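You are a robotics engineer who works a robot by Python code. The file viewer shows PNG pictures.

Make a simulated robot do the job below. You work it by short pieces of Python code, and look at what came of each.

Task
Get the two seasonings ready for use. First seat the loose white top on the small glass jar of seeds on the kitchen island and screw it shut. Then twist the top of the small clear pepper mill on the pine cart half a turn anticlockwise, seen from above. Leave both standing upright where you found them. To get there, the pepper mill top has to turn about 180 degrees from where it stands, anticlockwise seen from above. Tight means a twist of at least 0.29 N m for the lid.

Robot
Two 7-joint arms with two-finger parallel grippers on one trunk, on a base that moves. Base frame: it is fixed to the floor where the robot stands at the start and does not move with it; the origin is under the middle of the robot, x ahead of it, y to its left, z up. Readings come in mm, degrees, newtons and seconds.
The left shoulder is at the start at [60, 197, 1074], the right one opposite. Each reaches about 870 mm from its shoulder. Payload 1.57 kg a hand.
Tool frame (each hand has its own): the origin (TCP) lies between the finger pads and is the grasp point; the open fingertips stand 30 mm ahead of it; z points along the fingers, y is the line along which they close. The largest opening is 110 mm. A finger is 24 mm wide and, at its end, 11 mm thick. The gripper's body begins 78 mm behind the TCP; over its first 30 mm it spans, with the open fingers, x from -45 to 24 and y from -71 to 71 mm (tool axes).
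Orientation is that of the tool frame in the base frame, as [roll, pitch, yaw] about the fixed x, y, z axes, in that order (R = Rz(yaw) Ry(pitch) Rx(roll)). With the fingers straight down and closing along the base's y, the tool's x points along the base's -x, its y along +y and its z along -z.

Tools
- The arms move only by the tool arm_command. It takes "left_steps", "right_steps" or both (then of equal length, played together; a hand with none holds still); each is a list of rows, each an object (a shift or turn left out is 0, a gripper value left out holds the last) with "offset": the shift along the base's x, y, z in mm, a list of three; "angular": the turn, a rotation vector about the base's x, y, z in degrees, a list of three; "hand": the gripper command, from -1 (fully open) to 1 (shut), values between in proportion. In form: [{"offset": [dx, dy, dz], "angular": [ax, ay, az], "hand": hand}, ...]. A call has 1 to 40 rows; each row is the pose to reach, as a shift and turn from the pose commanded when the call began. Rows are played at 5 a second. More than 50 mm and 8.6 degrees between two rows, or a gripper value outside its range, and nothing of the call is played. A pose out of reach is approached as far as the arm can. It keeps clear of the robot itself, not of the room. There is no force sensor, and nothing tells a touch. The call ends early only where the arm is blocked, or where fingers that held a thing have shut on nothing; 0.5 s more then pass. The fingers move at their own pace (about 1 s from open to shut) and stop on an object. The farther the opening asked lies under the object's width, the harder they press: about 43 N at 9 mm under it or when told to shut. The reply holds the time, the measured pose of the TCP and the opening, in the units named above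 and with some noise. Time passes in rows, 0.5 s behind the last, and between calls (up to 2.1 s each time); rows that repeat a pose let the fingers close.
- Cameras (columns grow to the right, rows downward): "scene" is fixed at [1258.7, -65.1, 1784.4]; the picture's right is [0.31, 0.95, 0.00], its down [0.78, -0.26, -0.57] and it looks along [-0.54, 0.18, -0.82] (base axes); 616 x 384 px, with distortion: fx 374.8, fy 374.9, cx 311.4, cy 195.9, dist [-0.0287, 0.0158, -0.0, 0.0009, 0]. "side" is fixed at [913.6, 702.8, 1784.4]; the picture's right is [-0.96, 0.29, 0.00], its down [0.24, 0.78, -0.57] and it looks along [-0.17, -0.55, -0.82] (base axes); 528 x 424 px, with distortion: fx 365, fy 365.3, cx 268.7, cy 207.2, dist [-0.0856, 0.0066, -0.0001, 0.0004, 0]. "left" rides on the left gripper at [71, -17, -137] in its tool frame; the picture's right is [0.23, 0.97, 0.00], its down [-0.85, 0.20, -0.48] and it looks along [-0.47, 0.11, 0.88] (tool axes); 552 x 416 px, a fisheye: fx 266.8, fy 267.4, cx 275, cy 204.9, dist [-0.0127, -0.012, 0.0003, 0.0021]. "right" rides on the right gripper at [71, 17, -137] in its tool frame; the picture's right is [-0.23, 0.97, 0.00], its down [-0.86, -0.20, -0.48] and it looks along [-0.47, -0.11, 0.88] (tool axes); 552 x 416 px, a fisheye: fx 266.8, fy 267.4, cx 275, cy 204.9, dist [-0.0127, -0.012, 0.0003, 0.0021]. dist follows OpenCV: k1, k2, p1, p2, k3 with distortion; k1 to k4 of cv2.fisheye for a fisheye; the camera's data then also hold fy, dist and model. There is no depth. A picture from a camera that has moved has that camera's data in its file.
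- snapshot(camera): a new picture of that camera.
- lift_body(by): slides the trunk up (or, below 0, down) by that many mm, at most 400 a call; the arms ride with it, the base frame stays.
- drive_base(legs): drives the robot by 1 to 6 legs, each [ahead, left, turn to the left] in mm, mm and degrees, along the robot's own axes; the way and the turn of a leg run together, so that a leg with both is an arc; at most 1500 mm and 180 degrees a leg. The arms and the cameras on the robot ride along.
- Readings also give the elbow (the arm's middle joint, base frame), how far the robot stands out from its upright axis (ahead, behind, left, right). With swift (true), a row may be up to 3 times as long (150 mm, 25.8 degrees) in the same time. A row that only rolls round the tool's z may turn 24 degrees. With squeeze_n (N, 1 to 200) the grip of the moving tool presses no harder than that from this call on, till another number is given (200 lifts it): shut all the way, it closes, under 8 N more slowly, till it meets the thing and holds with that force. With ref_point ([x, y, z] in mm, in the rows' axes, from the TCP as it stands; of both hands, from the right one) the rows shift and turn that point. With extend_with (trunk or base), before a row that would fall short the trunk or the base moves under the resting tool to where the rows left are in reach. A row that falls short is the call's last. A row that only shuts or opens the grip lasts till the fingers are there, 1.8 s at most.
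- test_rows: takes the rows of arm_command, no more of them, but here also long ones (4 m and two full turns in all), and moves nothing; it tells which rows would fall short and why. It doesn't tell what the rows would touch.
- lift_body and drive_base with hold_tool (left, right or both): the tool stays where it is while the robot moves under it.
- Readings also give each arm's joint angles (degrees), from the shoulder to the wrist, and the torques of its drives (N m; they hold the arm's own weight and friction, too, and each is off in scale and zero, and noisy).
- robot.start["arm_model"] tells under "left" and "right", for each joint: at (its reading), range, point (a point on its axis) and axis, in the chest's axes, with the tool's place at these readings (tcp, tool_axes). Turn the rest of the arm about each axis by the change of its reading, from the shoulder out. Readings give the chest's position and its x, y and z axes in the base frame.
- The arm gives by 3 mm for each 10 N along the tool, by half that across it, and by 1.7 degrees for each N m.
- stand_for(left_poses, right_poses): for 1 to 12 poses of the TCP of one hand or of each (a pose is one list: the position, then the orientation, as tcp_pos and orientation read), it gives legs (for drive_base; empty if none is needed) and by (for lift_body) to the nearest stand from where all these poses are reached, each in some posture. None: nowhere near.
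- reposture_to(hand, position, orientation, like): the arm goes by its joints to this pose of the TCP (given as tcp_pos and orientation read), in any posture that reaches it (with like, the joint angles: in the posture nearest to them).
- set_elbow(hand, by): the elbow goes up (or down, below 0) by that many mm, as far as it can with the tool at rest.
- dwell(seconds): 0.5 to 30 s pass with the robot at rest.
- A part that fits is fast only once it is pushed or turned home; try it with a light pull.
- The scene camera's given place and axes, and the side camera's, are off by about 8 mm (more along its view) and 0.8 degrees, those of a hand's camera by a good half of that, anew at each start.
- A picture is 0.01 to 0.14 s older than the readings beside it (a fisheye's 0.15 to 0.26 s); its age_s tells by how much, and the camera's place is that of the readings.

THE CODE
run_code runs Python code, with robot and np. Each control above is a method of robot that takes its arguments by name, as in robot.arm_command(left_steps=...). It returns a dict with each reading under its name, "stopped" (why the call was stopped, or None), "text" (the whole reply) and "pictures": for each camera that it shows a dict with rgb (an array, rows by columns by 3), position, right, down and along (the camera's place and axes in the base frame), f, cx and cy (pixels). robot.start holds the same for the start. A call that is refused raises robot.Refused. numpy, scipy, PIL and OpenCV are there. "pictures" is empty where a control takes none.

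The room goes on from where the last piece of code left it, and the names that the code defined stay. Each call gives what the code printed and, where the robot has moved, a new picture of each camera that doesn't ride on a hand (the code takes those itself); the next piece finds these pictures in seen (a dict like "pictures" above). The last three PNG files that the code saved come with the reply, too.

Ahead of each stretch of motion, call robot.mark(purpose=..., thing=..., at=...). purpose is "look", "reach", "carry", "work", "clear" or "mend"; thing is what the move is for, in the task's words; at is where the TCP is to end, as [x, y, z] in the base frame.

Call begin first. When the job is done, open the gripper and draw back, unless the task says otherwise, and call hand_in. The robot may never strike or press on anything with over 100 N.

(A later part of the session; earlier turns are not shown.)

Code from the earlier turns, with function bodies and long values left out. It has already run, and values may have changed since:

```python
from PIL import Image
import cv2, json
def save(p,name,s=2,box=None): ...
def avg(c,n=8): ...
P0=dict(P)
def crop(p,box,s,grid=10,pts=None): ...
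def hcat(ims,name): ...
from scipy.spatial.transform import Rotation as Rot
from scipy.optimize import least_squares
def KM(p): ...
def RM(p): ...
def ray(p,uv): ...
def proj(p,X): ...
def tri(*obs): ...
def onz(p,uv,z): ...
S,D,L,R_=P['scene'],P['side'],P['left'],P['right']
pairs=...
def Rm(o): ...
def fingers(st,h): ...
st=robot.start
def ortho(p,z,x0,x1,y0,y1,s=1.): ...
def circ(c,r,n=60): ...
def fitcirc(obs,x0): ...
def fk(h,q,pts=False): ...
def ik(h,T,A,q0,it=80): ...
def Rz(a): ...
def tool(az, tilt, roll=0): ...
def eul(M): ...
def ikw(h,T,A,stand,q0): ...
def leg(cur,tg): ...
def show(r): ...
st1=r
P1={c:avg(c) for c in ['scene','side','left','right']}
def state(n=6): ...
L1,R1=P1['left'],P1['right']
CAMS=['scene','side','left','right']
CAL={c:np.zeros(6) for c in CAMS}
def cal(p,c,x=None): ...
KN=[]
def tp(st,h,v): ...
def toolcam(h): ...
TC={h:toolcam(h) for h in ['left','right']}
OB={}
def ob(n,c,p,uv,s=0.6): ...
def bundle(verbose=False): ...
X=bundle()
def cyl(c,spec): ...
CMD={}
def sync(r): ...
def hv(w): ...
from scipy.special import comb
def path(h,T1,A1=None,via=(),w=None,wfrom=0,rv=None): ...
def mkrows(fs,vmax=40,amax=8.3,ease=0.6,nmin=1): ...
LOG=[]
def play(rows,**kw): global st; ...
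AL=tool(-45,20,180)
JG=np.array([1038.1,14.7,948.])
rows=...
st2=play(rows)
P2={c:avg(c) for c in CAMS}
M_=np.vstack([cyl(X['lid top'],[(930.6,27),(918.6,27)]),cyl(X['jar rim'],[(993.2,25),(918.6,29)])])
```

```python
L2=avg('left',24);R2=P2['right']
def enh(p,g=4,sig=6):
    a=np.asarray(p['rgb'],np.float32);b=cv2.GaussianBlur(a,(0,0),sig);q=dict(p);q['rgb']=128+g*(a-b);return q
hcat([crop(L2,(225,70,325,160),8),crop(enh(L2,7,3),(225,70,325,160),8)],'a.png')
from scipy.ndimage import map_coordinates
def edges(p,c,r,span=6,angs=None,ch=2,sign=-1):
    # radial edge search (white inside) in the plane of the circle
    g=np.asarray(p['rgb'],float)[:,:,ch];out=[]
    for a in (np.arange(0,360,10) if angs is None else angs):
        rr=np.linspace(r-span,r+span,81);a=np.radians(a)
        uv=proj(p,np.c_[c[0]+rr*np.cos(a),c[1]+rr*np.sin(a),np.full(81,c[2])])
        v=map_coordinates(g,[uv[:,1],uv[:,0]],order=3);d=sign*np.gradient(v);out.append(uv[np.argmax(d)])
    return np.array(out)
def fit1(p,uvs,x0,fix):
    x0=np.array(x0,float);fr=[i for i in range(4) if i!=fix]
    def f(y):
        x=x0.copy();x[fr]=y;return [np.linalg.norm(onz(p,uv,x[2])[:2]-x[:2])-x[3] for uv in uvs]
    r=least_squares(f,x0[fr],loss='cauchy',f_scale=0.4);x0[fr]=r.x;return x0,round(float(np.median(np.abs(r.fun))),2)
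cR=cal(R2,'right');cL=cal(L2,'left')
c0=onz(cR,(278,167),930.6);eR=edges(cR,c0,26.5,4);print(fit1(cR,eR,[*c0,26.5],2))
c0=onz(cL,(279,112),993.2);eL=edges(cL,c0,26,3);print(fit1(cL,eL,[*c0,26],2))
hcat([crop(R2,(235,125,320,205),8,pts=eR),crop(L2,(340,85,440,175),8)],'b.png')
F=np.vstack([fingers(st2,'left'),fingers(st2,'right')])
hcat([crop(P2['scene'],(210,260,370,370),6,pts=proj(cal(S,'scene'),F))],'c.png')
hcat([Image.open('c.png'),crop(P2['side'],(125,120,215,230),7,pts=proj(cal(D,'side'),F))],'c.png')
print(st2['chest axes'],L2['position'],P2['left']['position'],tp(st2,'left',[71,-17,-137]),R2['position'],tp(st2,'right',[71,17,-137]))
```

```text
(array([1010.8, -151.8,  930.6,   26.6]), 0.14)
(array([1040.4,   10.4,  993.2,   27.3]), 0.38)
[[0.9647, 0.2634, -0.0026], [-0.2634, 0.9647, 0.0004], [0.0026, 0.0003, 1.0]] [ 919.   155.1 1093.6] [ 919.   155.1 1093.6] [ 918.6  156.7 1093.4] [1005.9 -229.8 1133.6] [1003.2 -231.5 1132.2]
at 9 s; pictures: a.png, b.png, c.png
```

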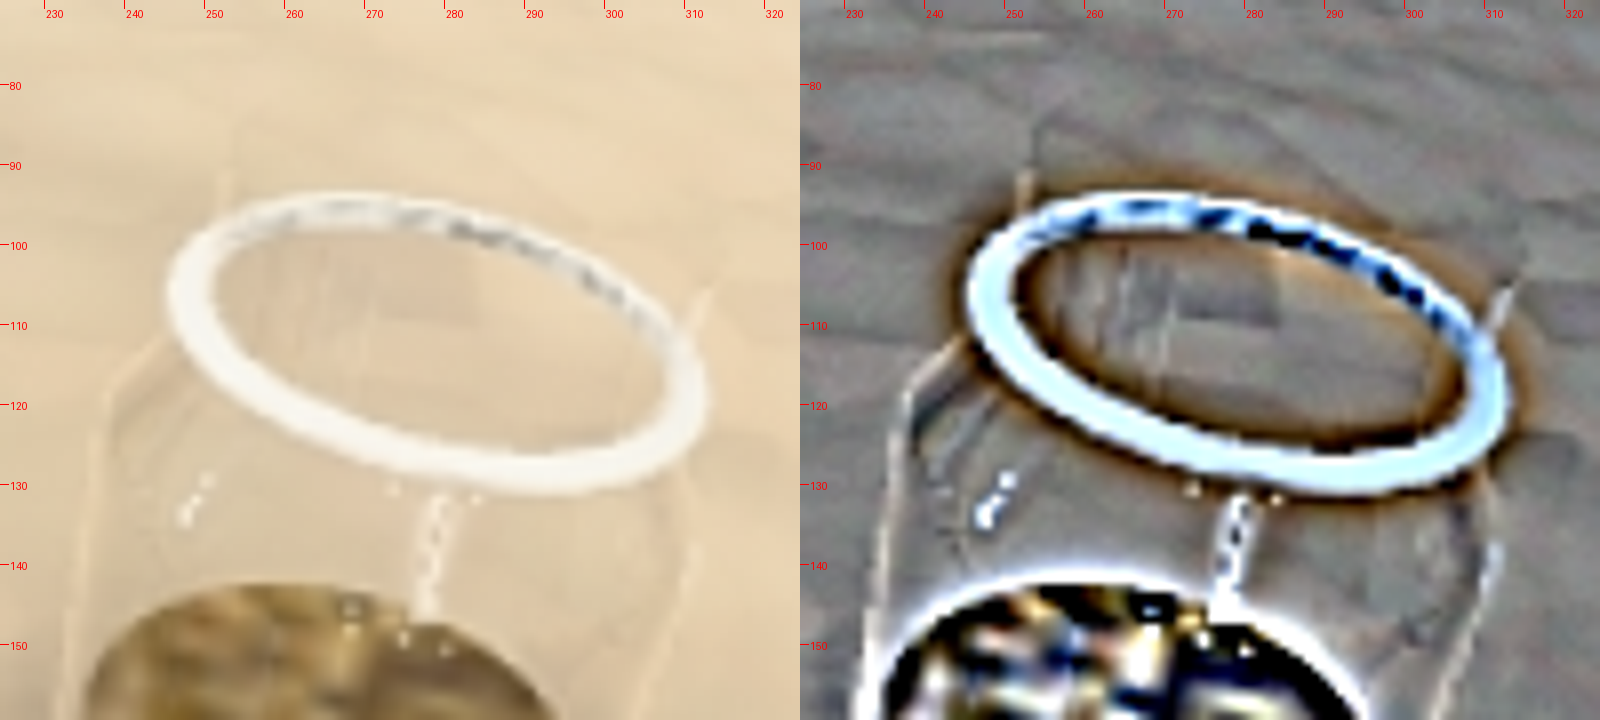

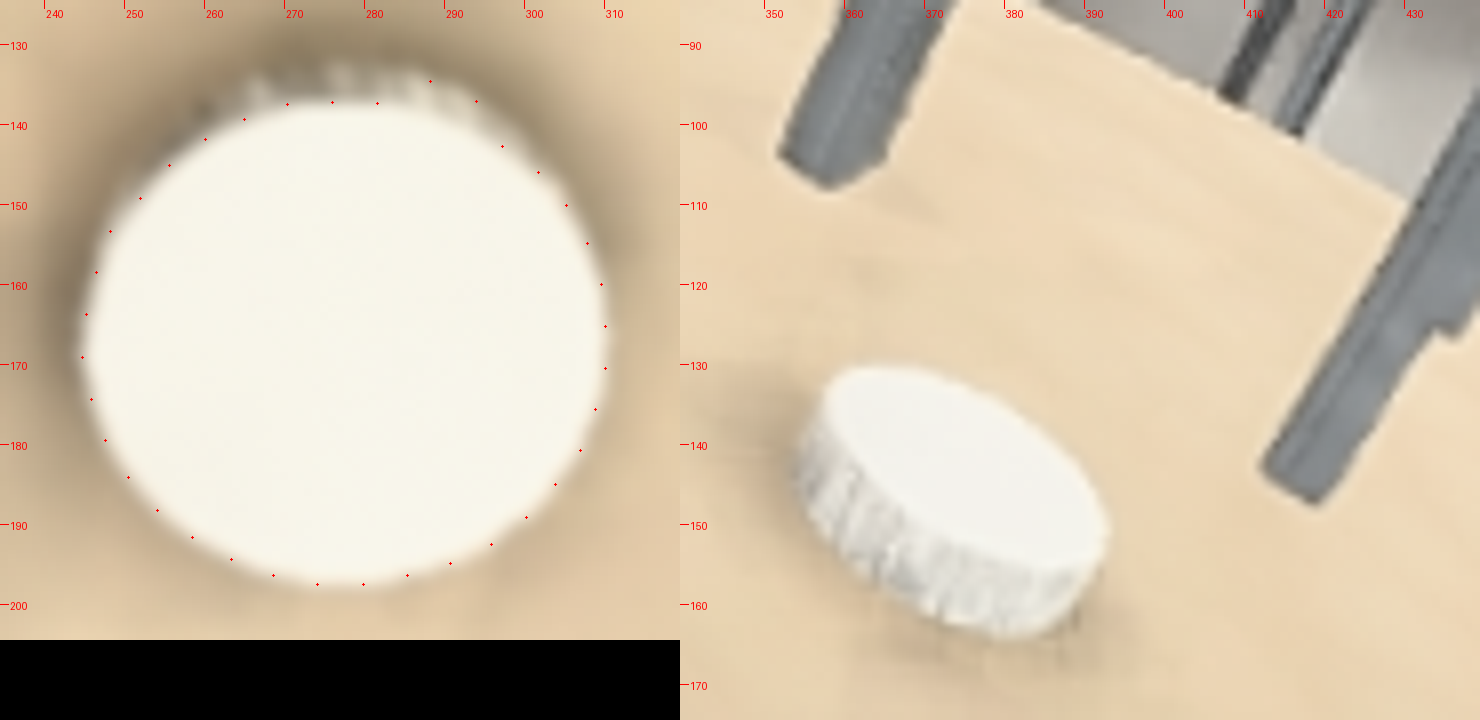

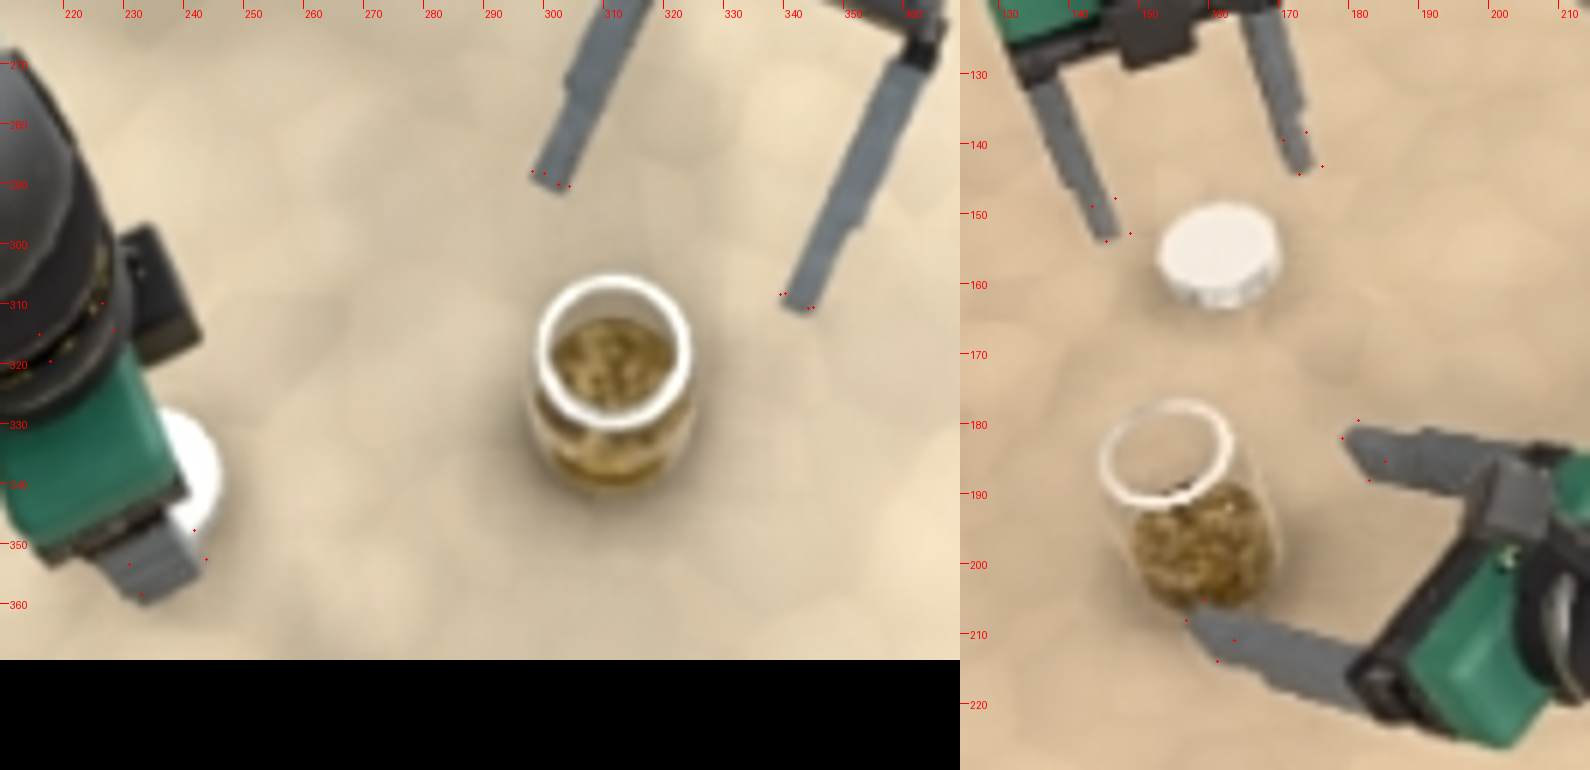

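```python
NOM={}
for h,s in [('left',1),('right',-1)]:
    rt=np.array([.2265*s,.974,0]);al=np.array([-.4668,.1086*s,.8777]);rt/=np.linalg.norm(rt);al-=rt*(al@rt);al/=np.linalg.norm(al)
    NOM[h]=(np.array([71.,-16.6*s,-137]),np.c_[rt,np.cross(al,rt),al])
    TC[h]['position']=NOM[h][0];TC[h]['right'],TC[h]['down'],TC[h]['along']=NOM[h][1].T
def pose(p,h):
    A=RM(p)@NOM[h][1].T;return p['position']-A@NOM[h][0],A
def tpp(p,h,v):
    T,A=pose(p,h);return T+A@np.array(v,float)
for h in ['left','right']: T,A=pose(P2[h],h);print(h,T,eul(A),T-CMD[h][0])
ob('lid top','right',R2,proj(cR,[1010.8,-151.8,930.6])[0],1.2)
ob('jar rim','left',L2,proj(cL,[1040.4,10.4,993.2])[0],1.2)
e=edges(cL,onz(cL,(375.3,142.7),930.6),26.5,4,ch=2);f_=fit1(cL,e,[1012,-155,930.6,26.5],2);print(f_)
ob('lid top','left',L2,proj(cL,f_[0][:3])[0],1.)
Fs=np.array([tpp(R2,'right',[x,y,30]) for y in(-50,-39,39,50) for x in(-11.5,11.5)]);print(proj(cL,Fs))
KN.append(('left',L2,Fs[0],(351.5,104),1.5));KN.append(('left',L2,Fs[2],(358,108.3),1.5));KN.append(('left',L2,Fs[4],(412,143),1.5));KN.append(('left',L2,Fs[6],(419,148),1.5))
KN.append(('scene',S,tpp(L2,'left',[0,50.5,30]),(300.6,290.3),.8));KN.append(('scene',S,tpp(L2,'left',[0,-50.5,30]),(342,310.7),.8))
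KN.append(('side',D,tpp(R2,'right',[-11.5,-44.5,30]),(145.7,153.7),.6));KN.append(('side',D,tpp(R2,'right',[-11.5,44.5,30]),(173.3,144),.6))
X=bundle()
```

```text
left [980.2  69.3 979.7] [179.3 -69.8 -44.6] [-1.4 -1.9  2.6]
right [1010.4 -156.7  996.8] [180.    0.1 -80.4] [-2.  -0.8  1.8]
(array([1014.5, -161.3,  930.6,   27.1]), 0.88)
[[351.8 104.4]
 [358.6 101.1]
 [359.2 108.8]
 [365.6 105.3]
 [412.3 143.7]
 [415.8 138.2]
 [419.6 149.1]
 [422.8 143.2]]
scene [4.12, 0.39, 6.36, -0.2, 0.12, -0.07]
side [0.09, 0.39, 1.09, -0.25, -0.06, -0.12]
left [3.78, -0.94, 1.14, -0.13, 0.11, 0.23]
right [-3.0, 0.97, 0.29, 0.12, -0.01, 0.15]
jar rim [1037.2   14.9  995.8] [0.7 0.8 1.1] [0.1, 0.1, 0.7, 0.4, 0.8]
lid top [1011.5 -153.7  934.3] [0.7 0.9 1.2] [0.6, 0.2, 0.6, 0.2, 0.9, 0.5]
mill top [700.4 577.1 827.8] [1.9 2.5 4.7] [1.1, 1.2, 0.5, 0.7, 0.5]
black jar [769.3 470.3 808.5] [1.6 1.6 3.3] [0.5, 0.1, 0.8, 1.5, 0.8, 0.4]
island corner [624.4  90.5 919. ] [2.7 2.2 4.1] [0.1, 0.1]
cart corner [568.2 693.9 756.1] [2.2 2.5 4.5] [0.2, 0.3, 0.2, 0.9]
plug [857.6 421.8 705.7] [1.7 1.9 3.9] [0.3, 0.5, 0.4, 0.8, 0.4]
bowl hub [894.9 646.9 930.1] [2.2 2.1 4.7] [0.5, 0.4]
kn [0.5, 0.1, 0.5, 0.6, 0.6, 0.3, 0.6, 0.5, 1.2, 0.4, 0.3, 0.4, 0.6, 1.4, 0.7, 1.2, 0.3, 0.2, 0.2, 0.4]
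at 9 s; pictures: none, as the robot has not moved
```

```python
def look(n=8):
    global PP
    PP={c:avg(c,n) for c in CAMS}
    for h in ['left','right']:
        T,A=pose(PP[h],h);print(h,'settled',T,eul(A),'d',T-CMD[h][0],Rot.from_matrix(A@CMD[h][1].T).as_rotvec(degrees=True))
    return PP
def resync(Q):
    for h in ['left','right']: CMD[h]=pose(Q[h],h)
resync(P2)
JG=np.array([1037.3,14.6,956.])-8*AL[:,2]
robot.mark(purpose='reach',thing='loose white top (right hand) and glass jar of seeds (left hand)',at=[1011.3,-153.7,955])
rows=mkrows({'left':path('left',JG,AL),'right':path('right',[1011.3,-153.7,955],tool(100,90))},vmax=20)
st3=play(rows);P3=look()
M_=np.vstack([cyl(X['lid top'],[(934.3,26.5),(921,26.5)]),cyl(X['jar rim'],[(995.8,26.5),(921,29)])])
Fs=np.array([tpp(P3['right'],'right',[x,y,30]) for y in(-50,-39,39,50) for x in(-11.5,11.5)])
crop(P3['left'],(170,50,470,280),5,20,pts=proj(cal(P3['left'],'left'),np.vstack([M_,Fs]))).save('left.png')
crop(P3['right'],(170,110,390,260),5,20,pts=proj(cal(P3['right'],'right'),np.vstack([M_,Fs]))).save('right.png')
```

```text
stopped None t 11.0 base [402.8, -62.5, 15.1] chest [406.8, -61.5, 1072.2]
left [1031.3, 19.2, 957.8] [179.9, -70.0, -44.7] w 90.1 
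   q [4.3, 46.9, 20.1, 97.9, 105.5, 39.7, 31.7] tq [1.44, -15.7, 2.88, -4.81, 0.68, 1.21, -0.02] elbow [647.7, 220.0, 1263.3]
right [1010.8, -154.5, 953.6] [179.8, 0.2, -79.9] w 78.1 
   q [23.5, 37.9, 26.6, 81.2, -17.4, 65.1, -79.3] tq [0.06, -16.1, 2.18, -5.19, -0.12, -0.04, -0.04] elbow [729.6, -251.6, 1297.1]
left meas-cmd [-0.7 -0.7 -0.9] [-0.   0.   0.2]
right meas-cmd [-0.5 -0.8 -1.4] [0.2 0.2 0.1]
left settled [1032.8   20.3  957.7] [179.8 -70.  -44.6] d [ 0.8  0.4 -1. ] [-0.   0.1  0.2]
right settled [1011.2 -156.4  955.4] [179.8   0.1 -79.8] d [-0.1 -2.7  0.4] [0.  0.2 0.2]
at 11 s; pictures: scene, side, left.png, right.png
```

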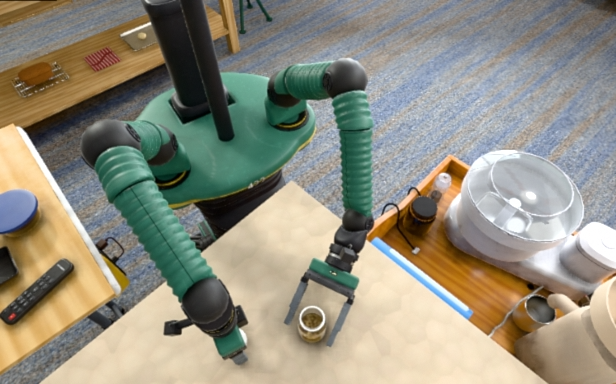

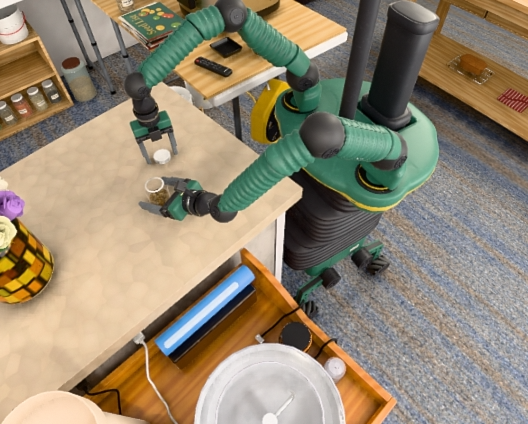

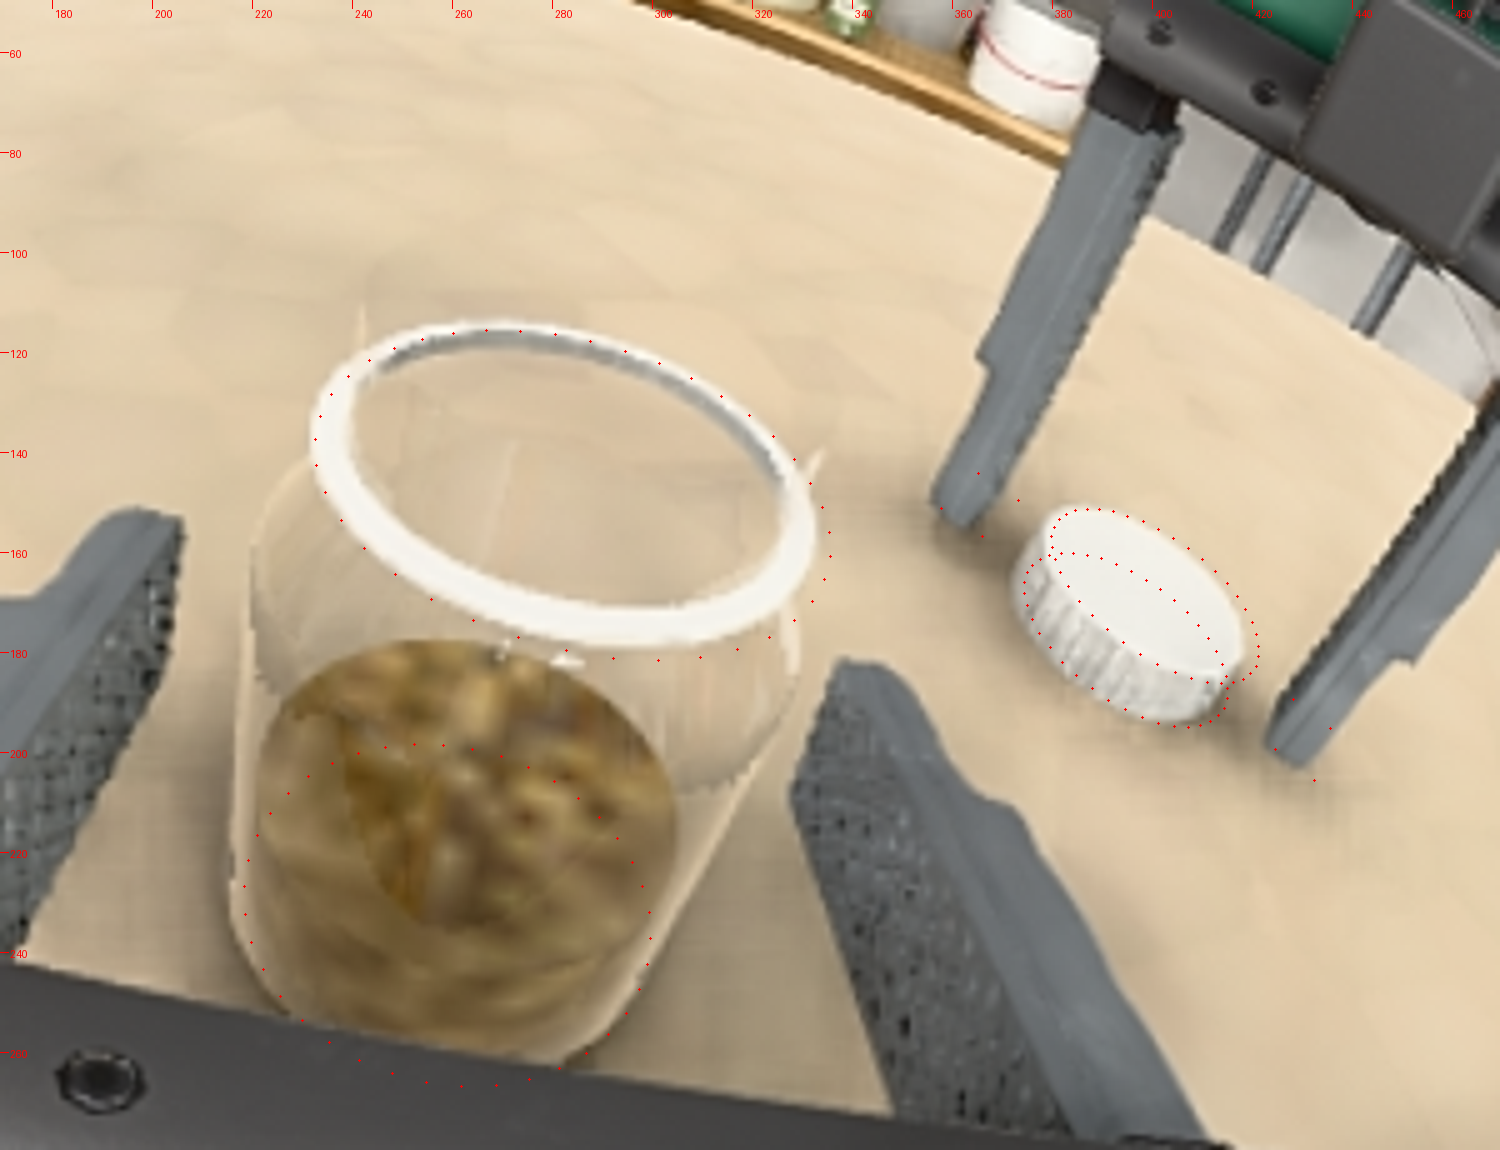

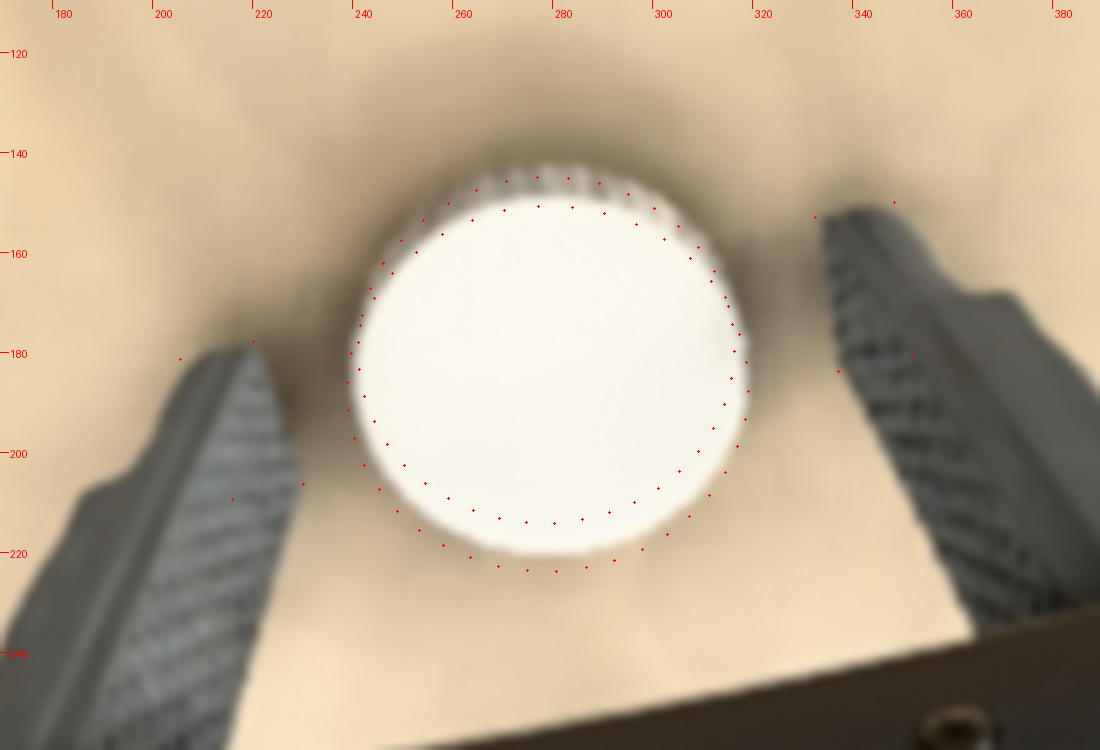

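```python
def intool(p,h,X): T,A=pose(p,h);return A.T@(np.array(X)-T)
R3,L3=P3['right'],P3['left'];cR=cal(R3,'right');cL=cal(L3,'left')
c0=onz(cR,(279.5,184.5),934.3);eR=edges(cR,c0,26.5,2.5)
for z in [932,934.3,936]:
    f_=fit1(cR,eR,[*c0[:2],z,26.5],2);print(f_,intool(R3,'right',f_[0][:3]))
c0=onz(cL,(282,145),995.8);eL=edges(cL,c0,26.5,3);f_=fit1(cL,eL,[*c0,26],2);print(f_,intool(L3,'left',f_[0][:3]))
hcat([crop(L3,(345,130,450,215),10)],'a.png')
```

```text
(array([1011. , -154.6,  932. ,   26.2]), 0.05) [-1.8 -0.1 23.4]
(array([1011. , -155.7,  934.3,   25.8]), 0.05) [-0.7  0.1 21.1]
(array([1011. , -156.5,  936. ,   25.5]), 0.05) [ 0.   0.2 19.4]
(array([1039.1,   14.8,  995.8,   26.4]), 0.17) [38.6 -0.5 -5.2]
at 11 s; pictures: a.png
```

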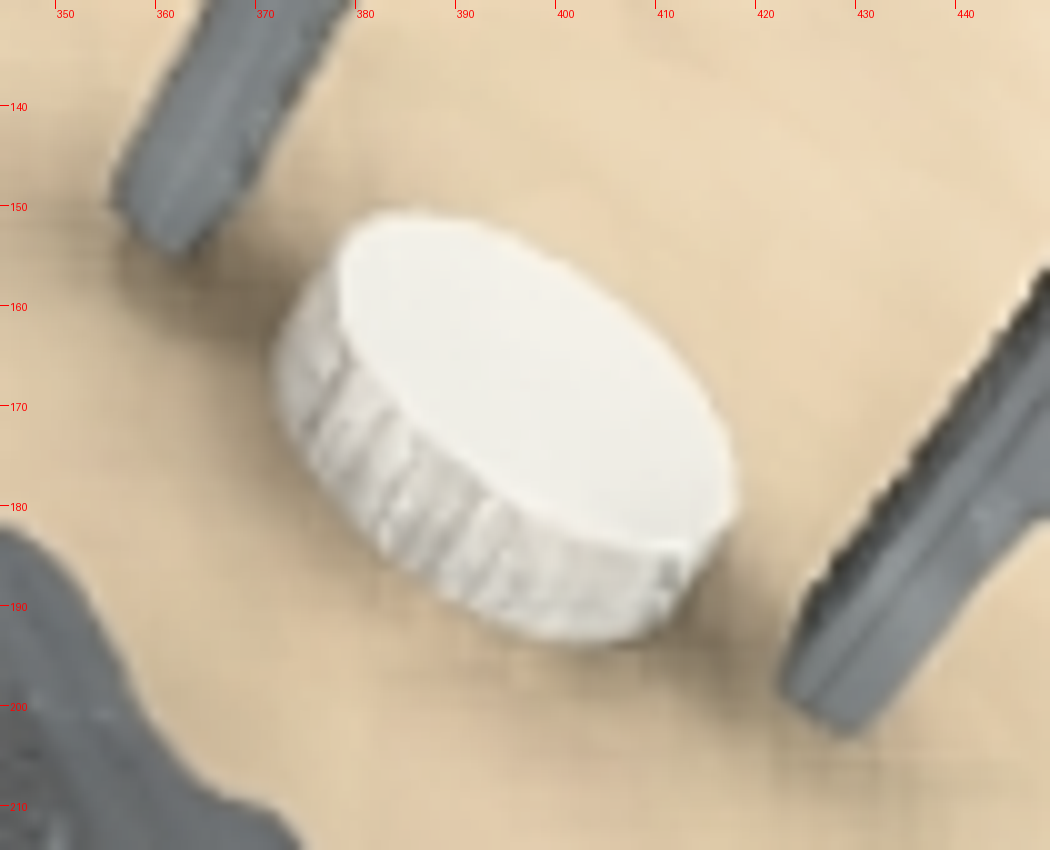

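```python
robot.mark(purpose='reach',thing='glass jar of seeds',at=JG.tolist())
play({'left_steps':[{'hand':1}]},squeeze_n=38)
robot.mark(purpose='reach',thing='loose white top',at=[1011.3,-153.7,955])
st4=play({'right_steps':[{'hand':1}]},squeeze_n=20)
P4=look()
R4,L4=P4['right'],P4['left'];cR=cal(R4,'right');cL=cal(L4,'left')
c0=onz(cR,(279.5,184.5),934.3);eR=edges(cR,c0,26,2.5);f_=fit1(cR,eR,[*c0,26],2);print(f_,intool(R4,'right',f_[0][:3]))
c0=onz(cL,(282,145),995.8);eL=edges(cL,c0,26.5,3);f_=fit1(cL,eL,[*c0,26],2);print(f_,intool(L4,'left',f_[0][:3]))
crop(L4,(170,50,470,280),4,20,pts=eL).save('left.png')
crop(R4,(170,110,390,260),5,20,pts=eR).save('right.png')
```

```text
stopped None t 12.3 base [402.9, -62.5, 15.1] chest [406.6, -61.4, 1072.2]
left [1031.0, 19.8, 957.7] [179.9, -70.1, -44.7] w 60.6 
   q [4.4, 46.8, 20.2, 98.1, 105.8, 39.8, 31.3] tq [1.22, -16.06, 2.57, -5.39, 0.68, 1.24, 0.04] elbow [647.7, 220.0, 1263.3]
right [1010.6, -154.5, 953.9] [179.8, 0.2, -79.9] w 78.1 
   q [23.6, 37.8, 26.6, 81.2, -17.4, 65.1, -79.4] tq [-0.26, -15.47, 2.23, -5.92, -0.08, 0.02, 0.0] elbow [729.1, -248.5, 1301.9]
left meas-cmd [-1.  -0.1 -1. ] [-0.1 -0.   0.2]
right meas-cmd [-0.7 -0.8 -1.1] [0.2 0.2 0.1]
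stopped None t 14.3 base [402.9, -62.5, 15.1] chest [406.6, -61.3, 1072.2]
left [1031.3, 20.1, 957.8] [179.9, -70.1, -44.7] w 60.9 
   q [4.4, 46.8, 20.2, 98.0, 105.7, 39.7, 31.4] tq [1.53, -15.93, 3.2, -5.48, 0.68, 1.49, 0.04] elbow [647.7, 220.0, 1263.3]
right [1010.6, -154.2, 954.1] [179.9, 0.3, -79.9] w 51.7 
   q [23.6, 37.8, 26.6, 81.3, -17.4, 64.9, -79.3] tq [-0.28, -15.5, 1.93, -4.99, -0.19, 0.01, 0.0] elbow [729.1, -248.5, 1301.9]
left meas-cmd [-0.7  0.2 -0.9] [-0.1 -0.   0.2]
right meas-cmd [-0.7 -0.5 -0.9] [0.3 0.2 0.1]
left settled [1031.9   18.7  958.5] [179.7 -70.2 -44.4] d [-0.  -1.2 -0.2] [-0.2 -0.   0.2]
right settled [1012.1 -155.2  954.5] [179.9   0.  -79.8] d [ 0.8 -1.5 -0.5] [0.  0.1 0.2]
(array([1011.5, -155.1,  934.3,   25.7]), 0.12) [-0.1  0.5 20.2]
(array([1037.4,   12.4,  995.8,   26.9]), 0.19) [37.9  0.7 -4.8]
at 14 s; pictures: scene, side, left.png, right.png
```

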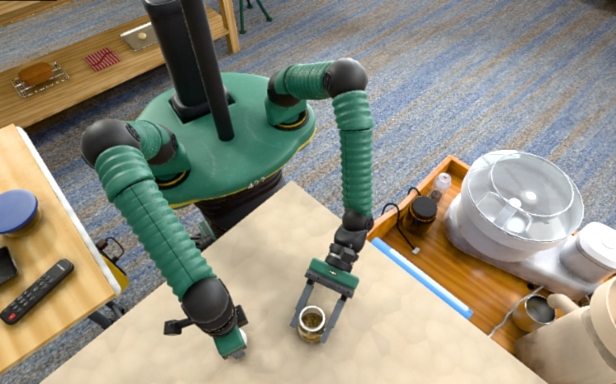

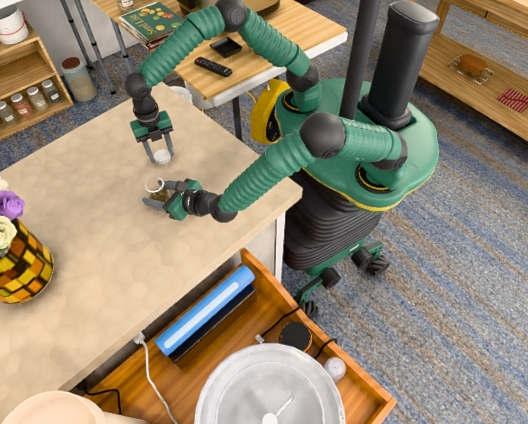

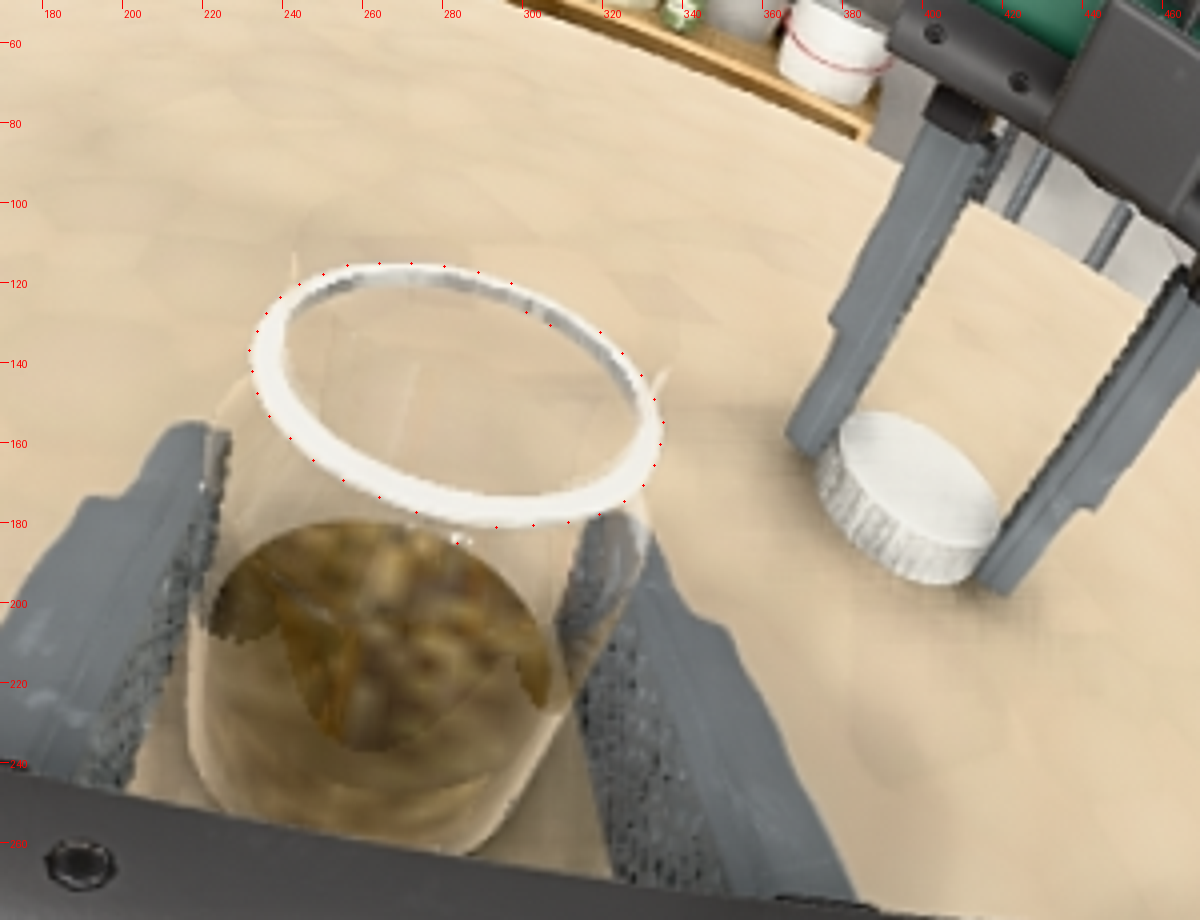

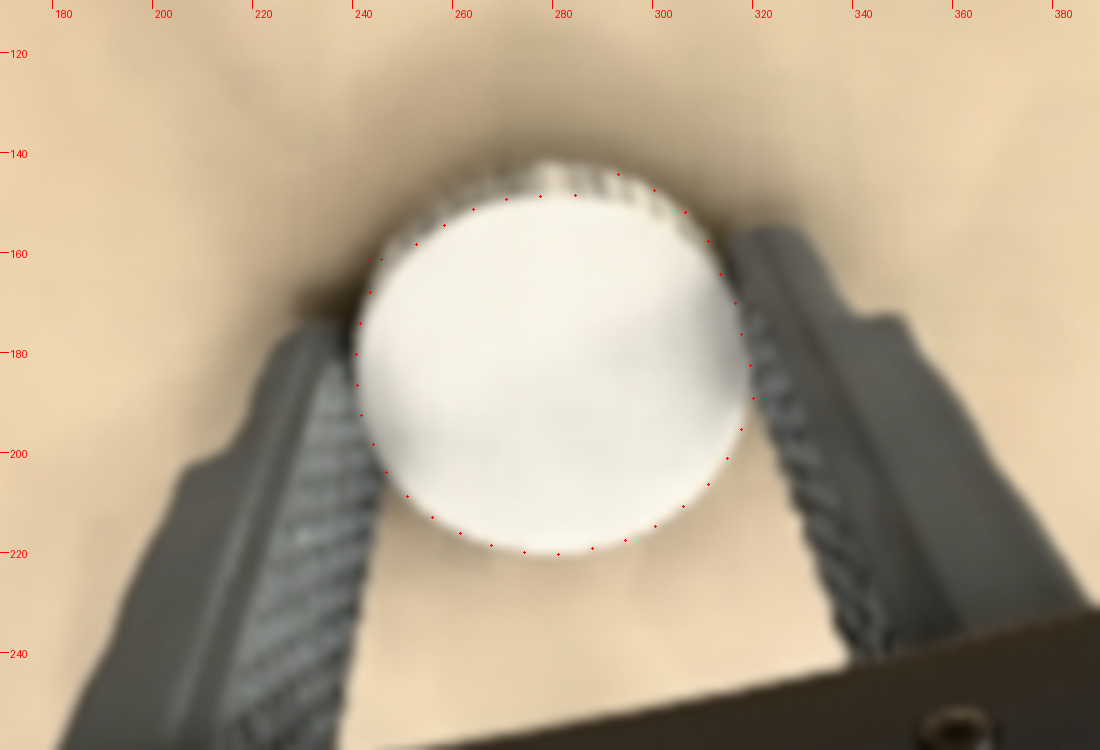

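```python
JC=np.array([1037.6,14.0])
rows=mkrows({'right':path('right',[*JC,1056],tool(183,90),via=[[1011,-154,1075],[1025,-70,1080]])},vmax=35)
l=rows['right_steps'][-1];o=np.array(l['offset'])
t=robot.test_rows(right_steps=rows['right_steps']+[{'offset':(o-[0,0,24]).tolist(),'angular':[0,0,a]} for a in [83,0,-80,-160,-230]])
print(len(rows['right_steps']),t['text'])
if 'every row' in t['text']:
    robot.mark(purpose='carry',thing='loose white top',at=[*JC,1056])
    st5=play(rows);P5=look()
    Lid=tpp(P5['right'],'right',[-.5,0,20.7])
    M_=np.vstack([cyl(Lid,[(Lid[2],26),(Lid[2]-13,26)]),cyl(JC,[(995.8,26.5)])])
    crop(P5['left'],(190,0,400,220),5,20,pts=proj(cal(P5['left'],'left'),M_)).save('left.png')
    crop(P5['right'],(190,100,370,250),6,20,pts=proj(cal(P5['right'],'right'),M_)).save('right.png')
    hcat([crop(P5['scene'],(280,280,345,360),10,pts=proj(cal(S,'scene'),M_)),crop(P5['side'],(120,145,185,225),10,pts=proj(cal(D,'side'),M_))],'c.png')
```

```text
16 every row is in reach
stopped None t 18.7 base [402.9, -62.5, 15.1] chest [405.7, -61.0, 1073.3]
left [1031.8, 20.0, 958.8] [179.8, -70.1, -44.7] w 60.9 
   q [4.4, 46.8, 20.2, 98.1, 105.8, 39.8, 31.4] tq [1.46, -15.98, 2.9, -5.4, 0.75, 1.39, 0.04] elbow [647.4, 216.0, 1264.8]
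right [1036.2, 13.7, 1053.6] [179.8, 0.3, 3.2] w 51.7 
   q [-1.4, 57.7, 38.4, 26.9, -32.4, 100.3, -149.9] tq [0.13, -19.32, 2.17, -5.14, -0.02, -0.11, 0.02] elbow [773.9, -135.1, 1216.0]
left meas-cmd [-0.2  0.1  0.1] [-0.1 -0.   0.1]
right meas-cmd [-1.4 -0.3 -2.4] [-0.2  0.3  0.2]
left settled [1031.8   19.   958.6] [179.6 -70.2 -44.4] d [-0.1 -0.9 -0.1] [-0.2 -0.   0.2]
right settled [1036.2   12.4 1054.4] [179.8   0.3   3.1] d [-1.4 -1.6 -1.6] [-0.2  0.3  0.1]
at 19 s; pictures: scene, side, left.png, right.png, c.png
```

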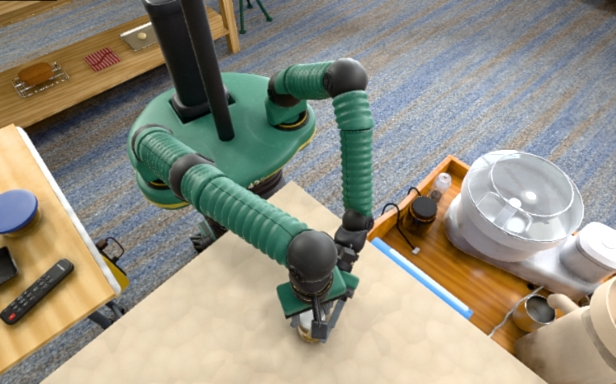

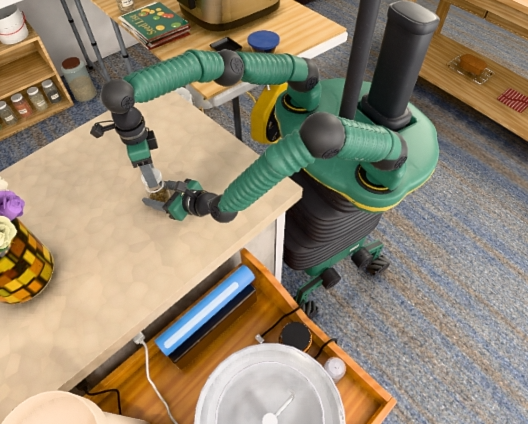

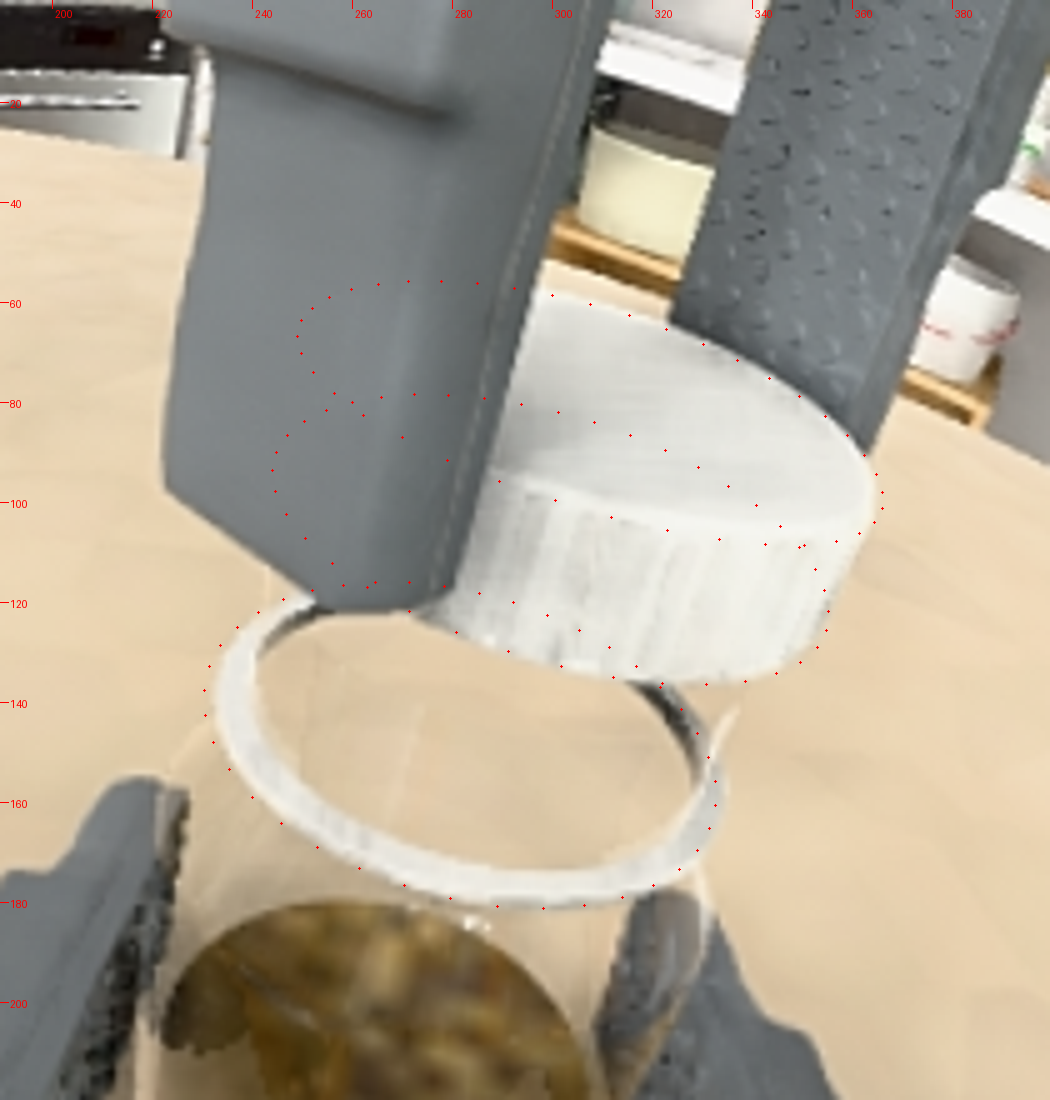

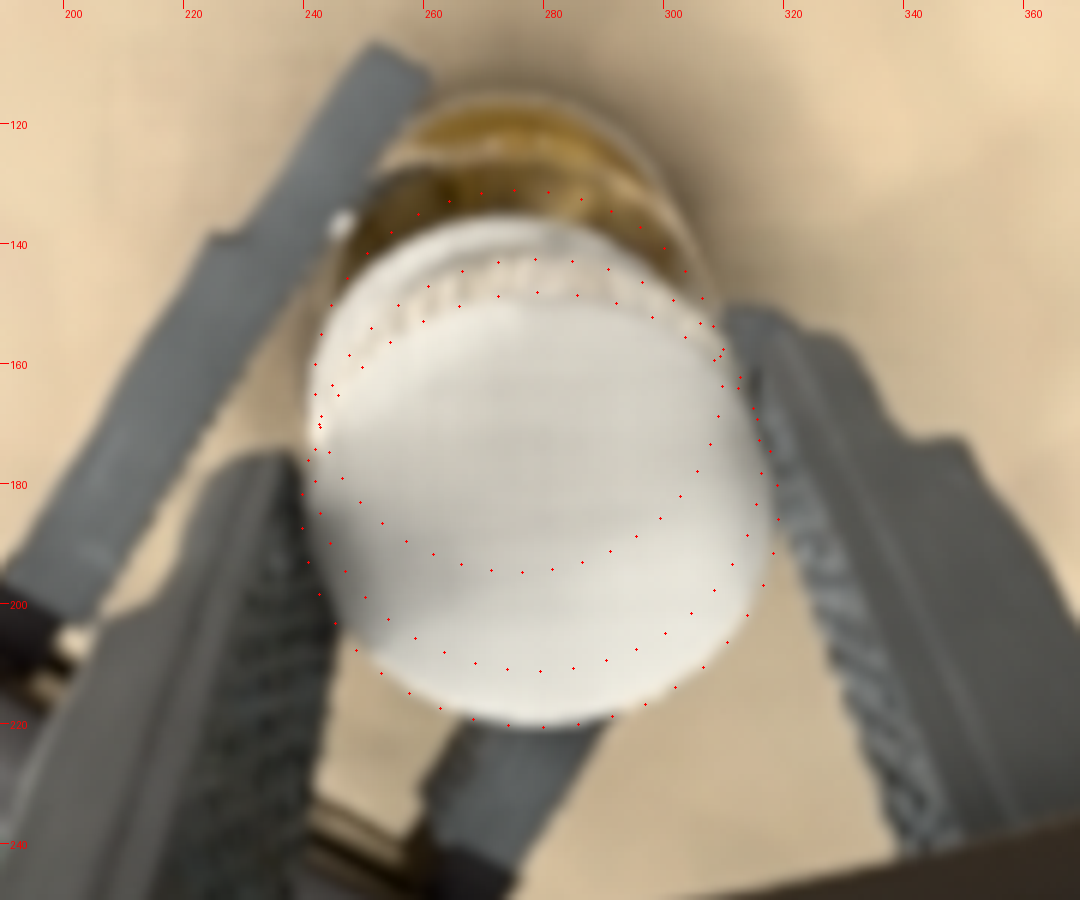

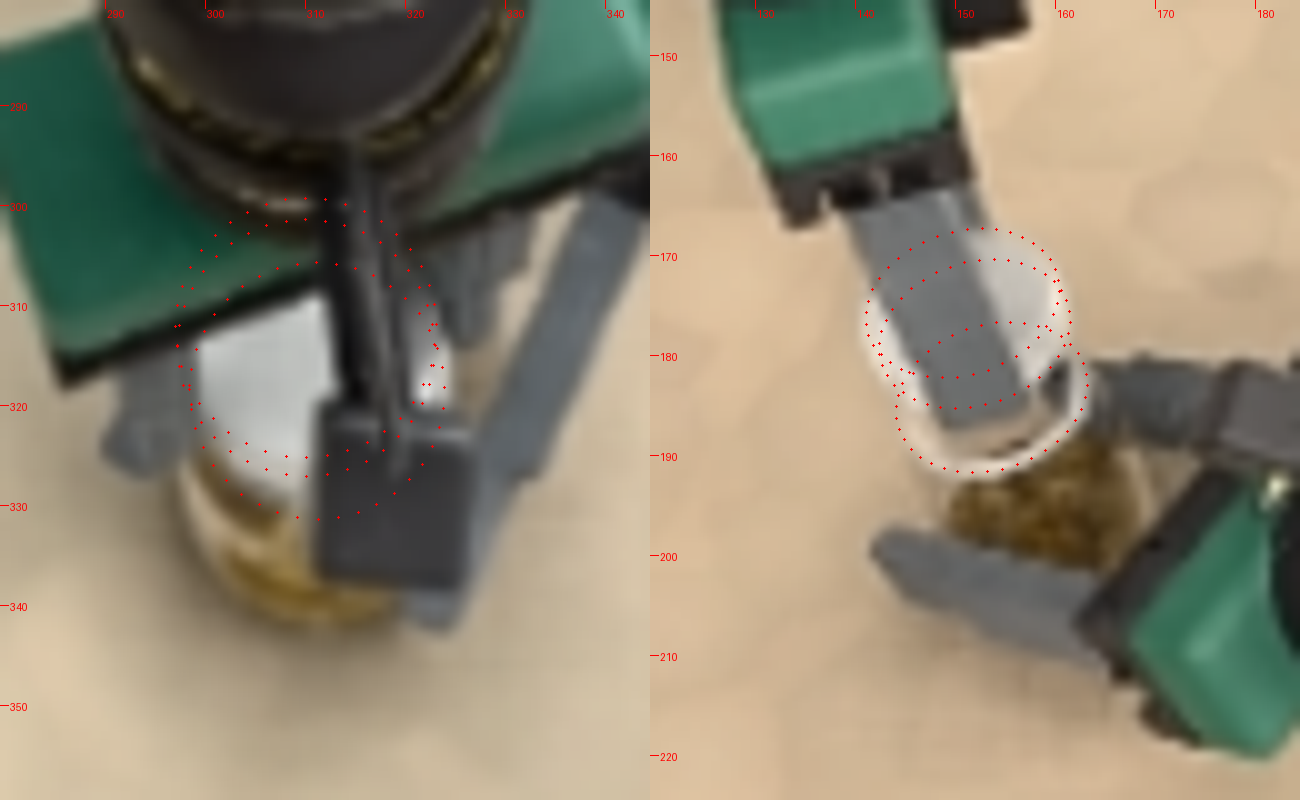

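```python
R5,L5=P5['right'],P5['left'];cR=cal(R5,'right');cL=cal(L5,'left')
eRl=edges(cR,Lid,26,1.5,angs=[130,140,150,160,170,180,190,200,210,220,230,240,100,110,260]);
eRl4=edges(cal(R4,'right'),onz(cal(R4,'right'),(279.5,184.5),934.3),26,2.5)
eRr=edges(cR,[1034.5,13.3,995.8],26.5,2,angs=np.arange(-85,60,7))
eLr=edges(cL,[1037,13.3,995.8],26.5,1.5,angs=np.arange(20,240,8))
eLl=np.vstack([edges(cL,Lid,26,1.5,angs=np.arange(225,290,8))])
eLb=edges(cL,Lid-[0,0,13],26,1.5,angs=np.arange(125,220,8))
def res(p,uvs,c,r): return [np.linalg.norm(onz(p,uv,c[2])[:2]-c[:2])-r for uv in uvs]
for rr in [26.0,26.5]:
    def f(x):
        a,b,d=x[:3],x[3:6],x[6:9]
        return np.r_[res(cR,eRl4,a,25.8),res(cR,eRl,a,25.8),res(cR,eRr,a+d-[0,0,1],rr),res(cL,eLl,b,25.8),res(cL,eLb,b-[0,0,x[9]],26.1),res(cL,eLr,b+d-[0,0,1],rr),(x[9]-13.3)*.5,(d[2]+38)*.2]
    r_=least_squares(f,np.r_[Lid,Lid,0,0,-38,13],loss='cauchy',f_scale=.3);print(rr,r_.x,np.median(abs(r_.fun)))
hcat([crop(R5,(225,115,335,230),7,pts=np.vstack([eRl,eRr])),crop(L5,(220,50,375,195),6,pts=np.vstack([eLl,eLr,eLb]))],'a.png')
```

```text
26.0 [1036.4   11.9 1034.8 1036.8   11.3 1033.8   -0.9    3.5  -35.8   14.2] 0.18529051103003624
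26.5 [1035.9   11.9 1033.9 1037.8    9.9 1033.4   -1.1    3.7  -36.1   14.8] 0.1395386374299683
at 19 s; pictures: a.png
```

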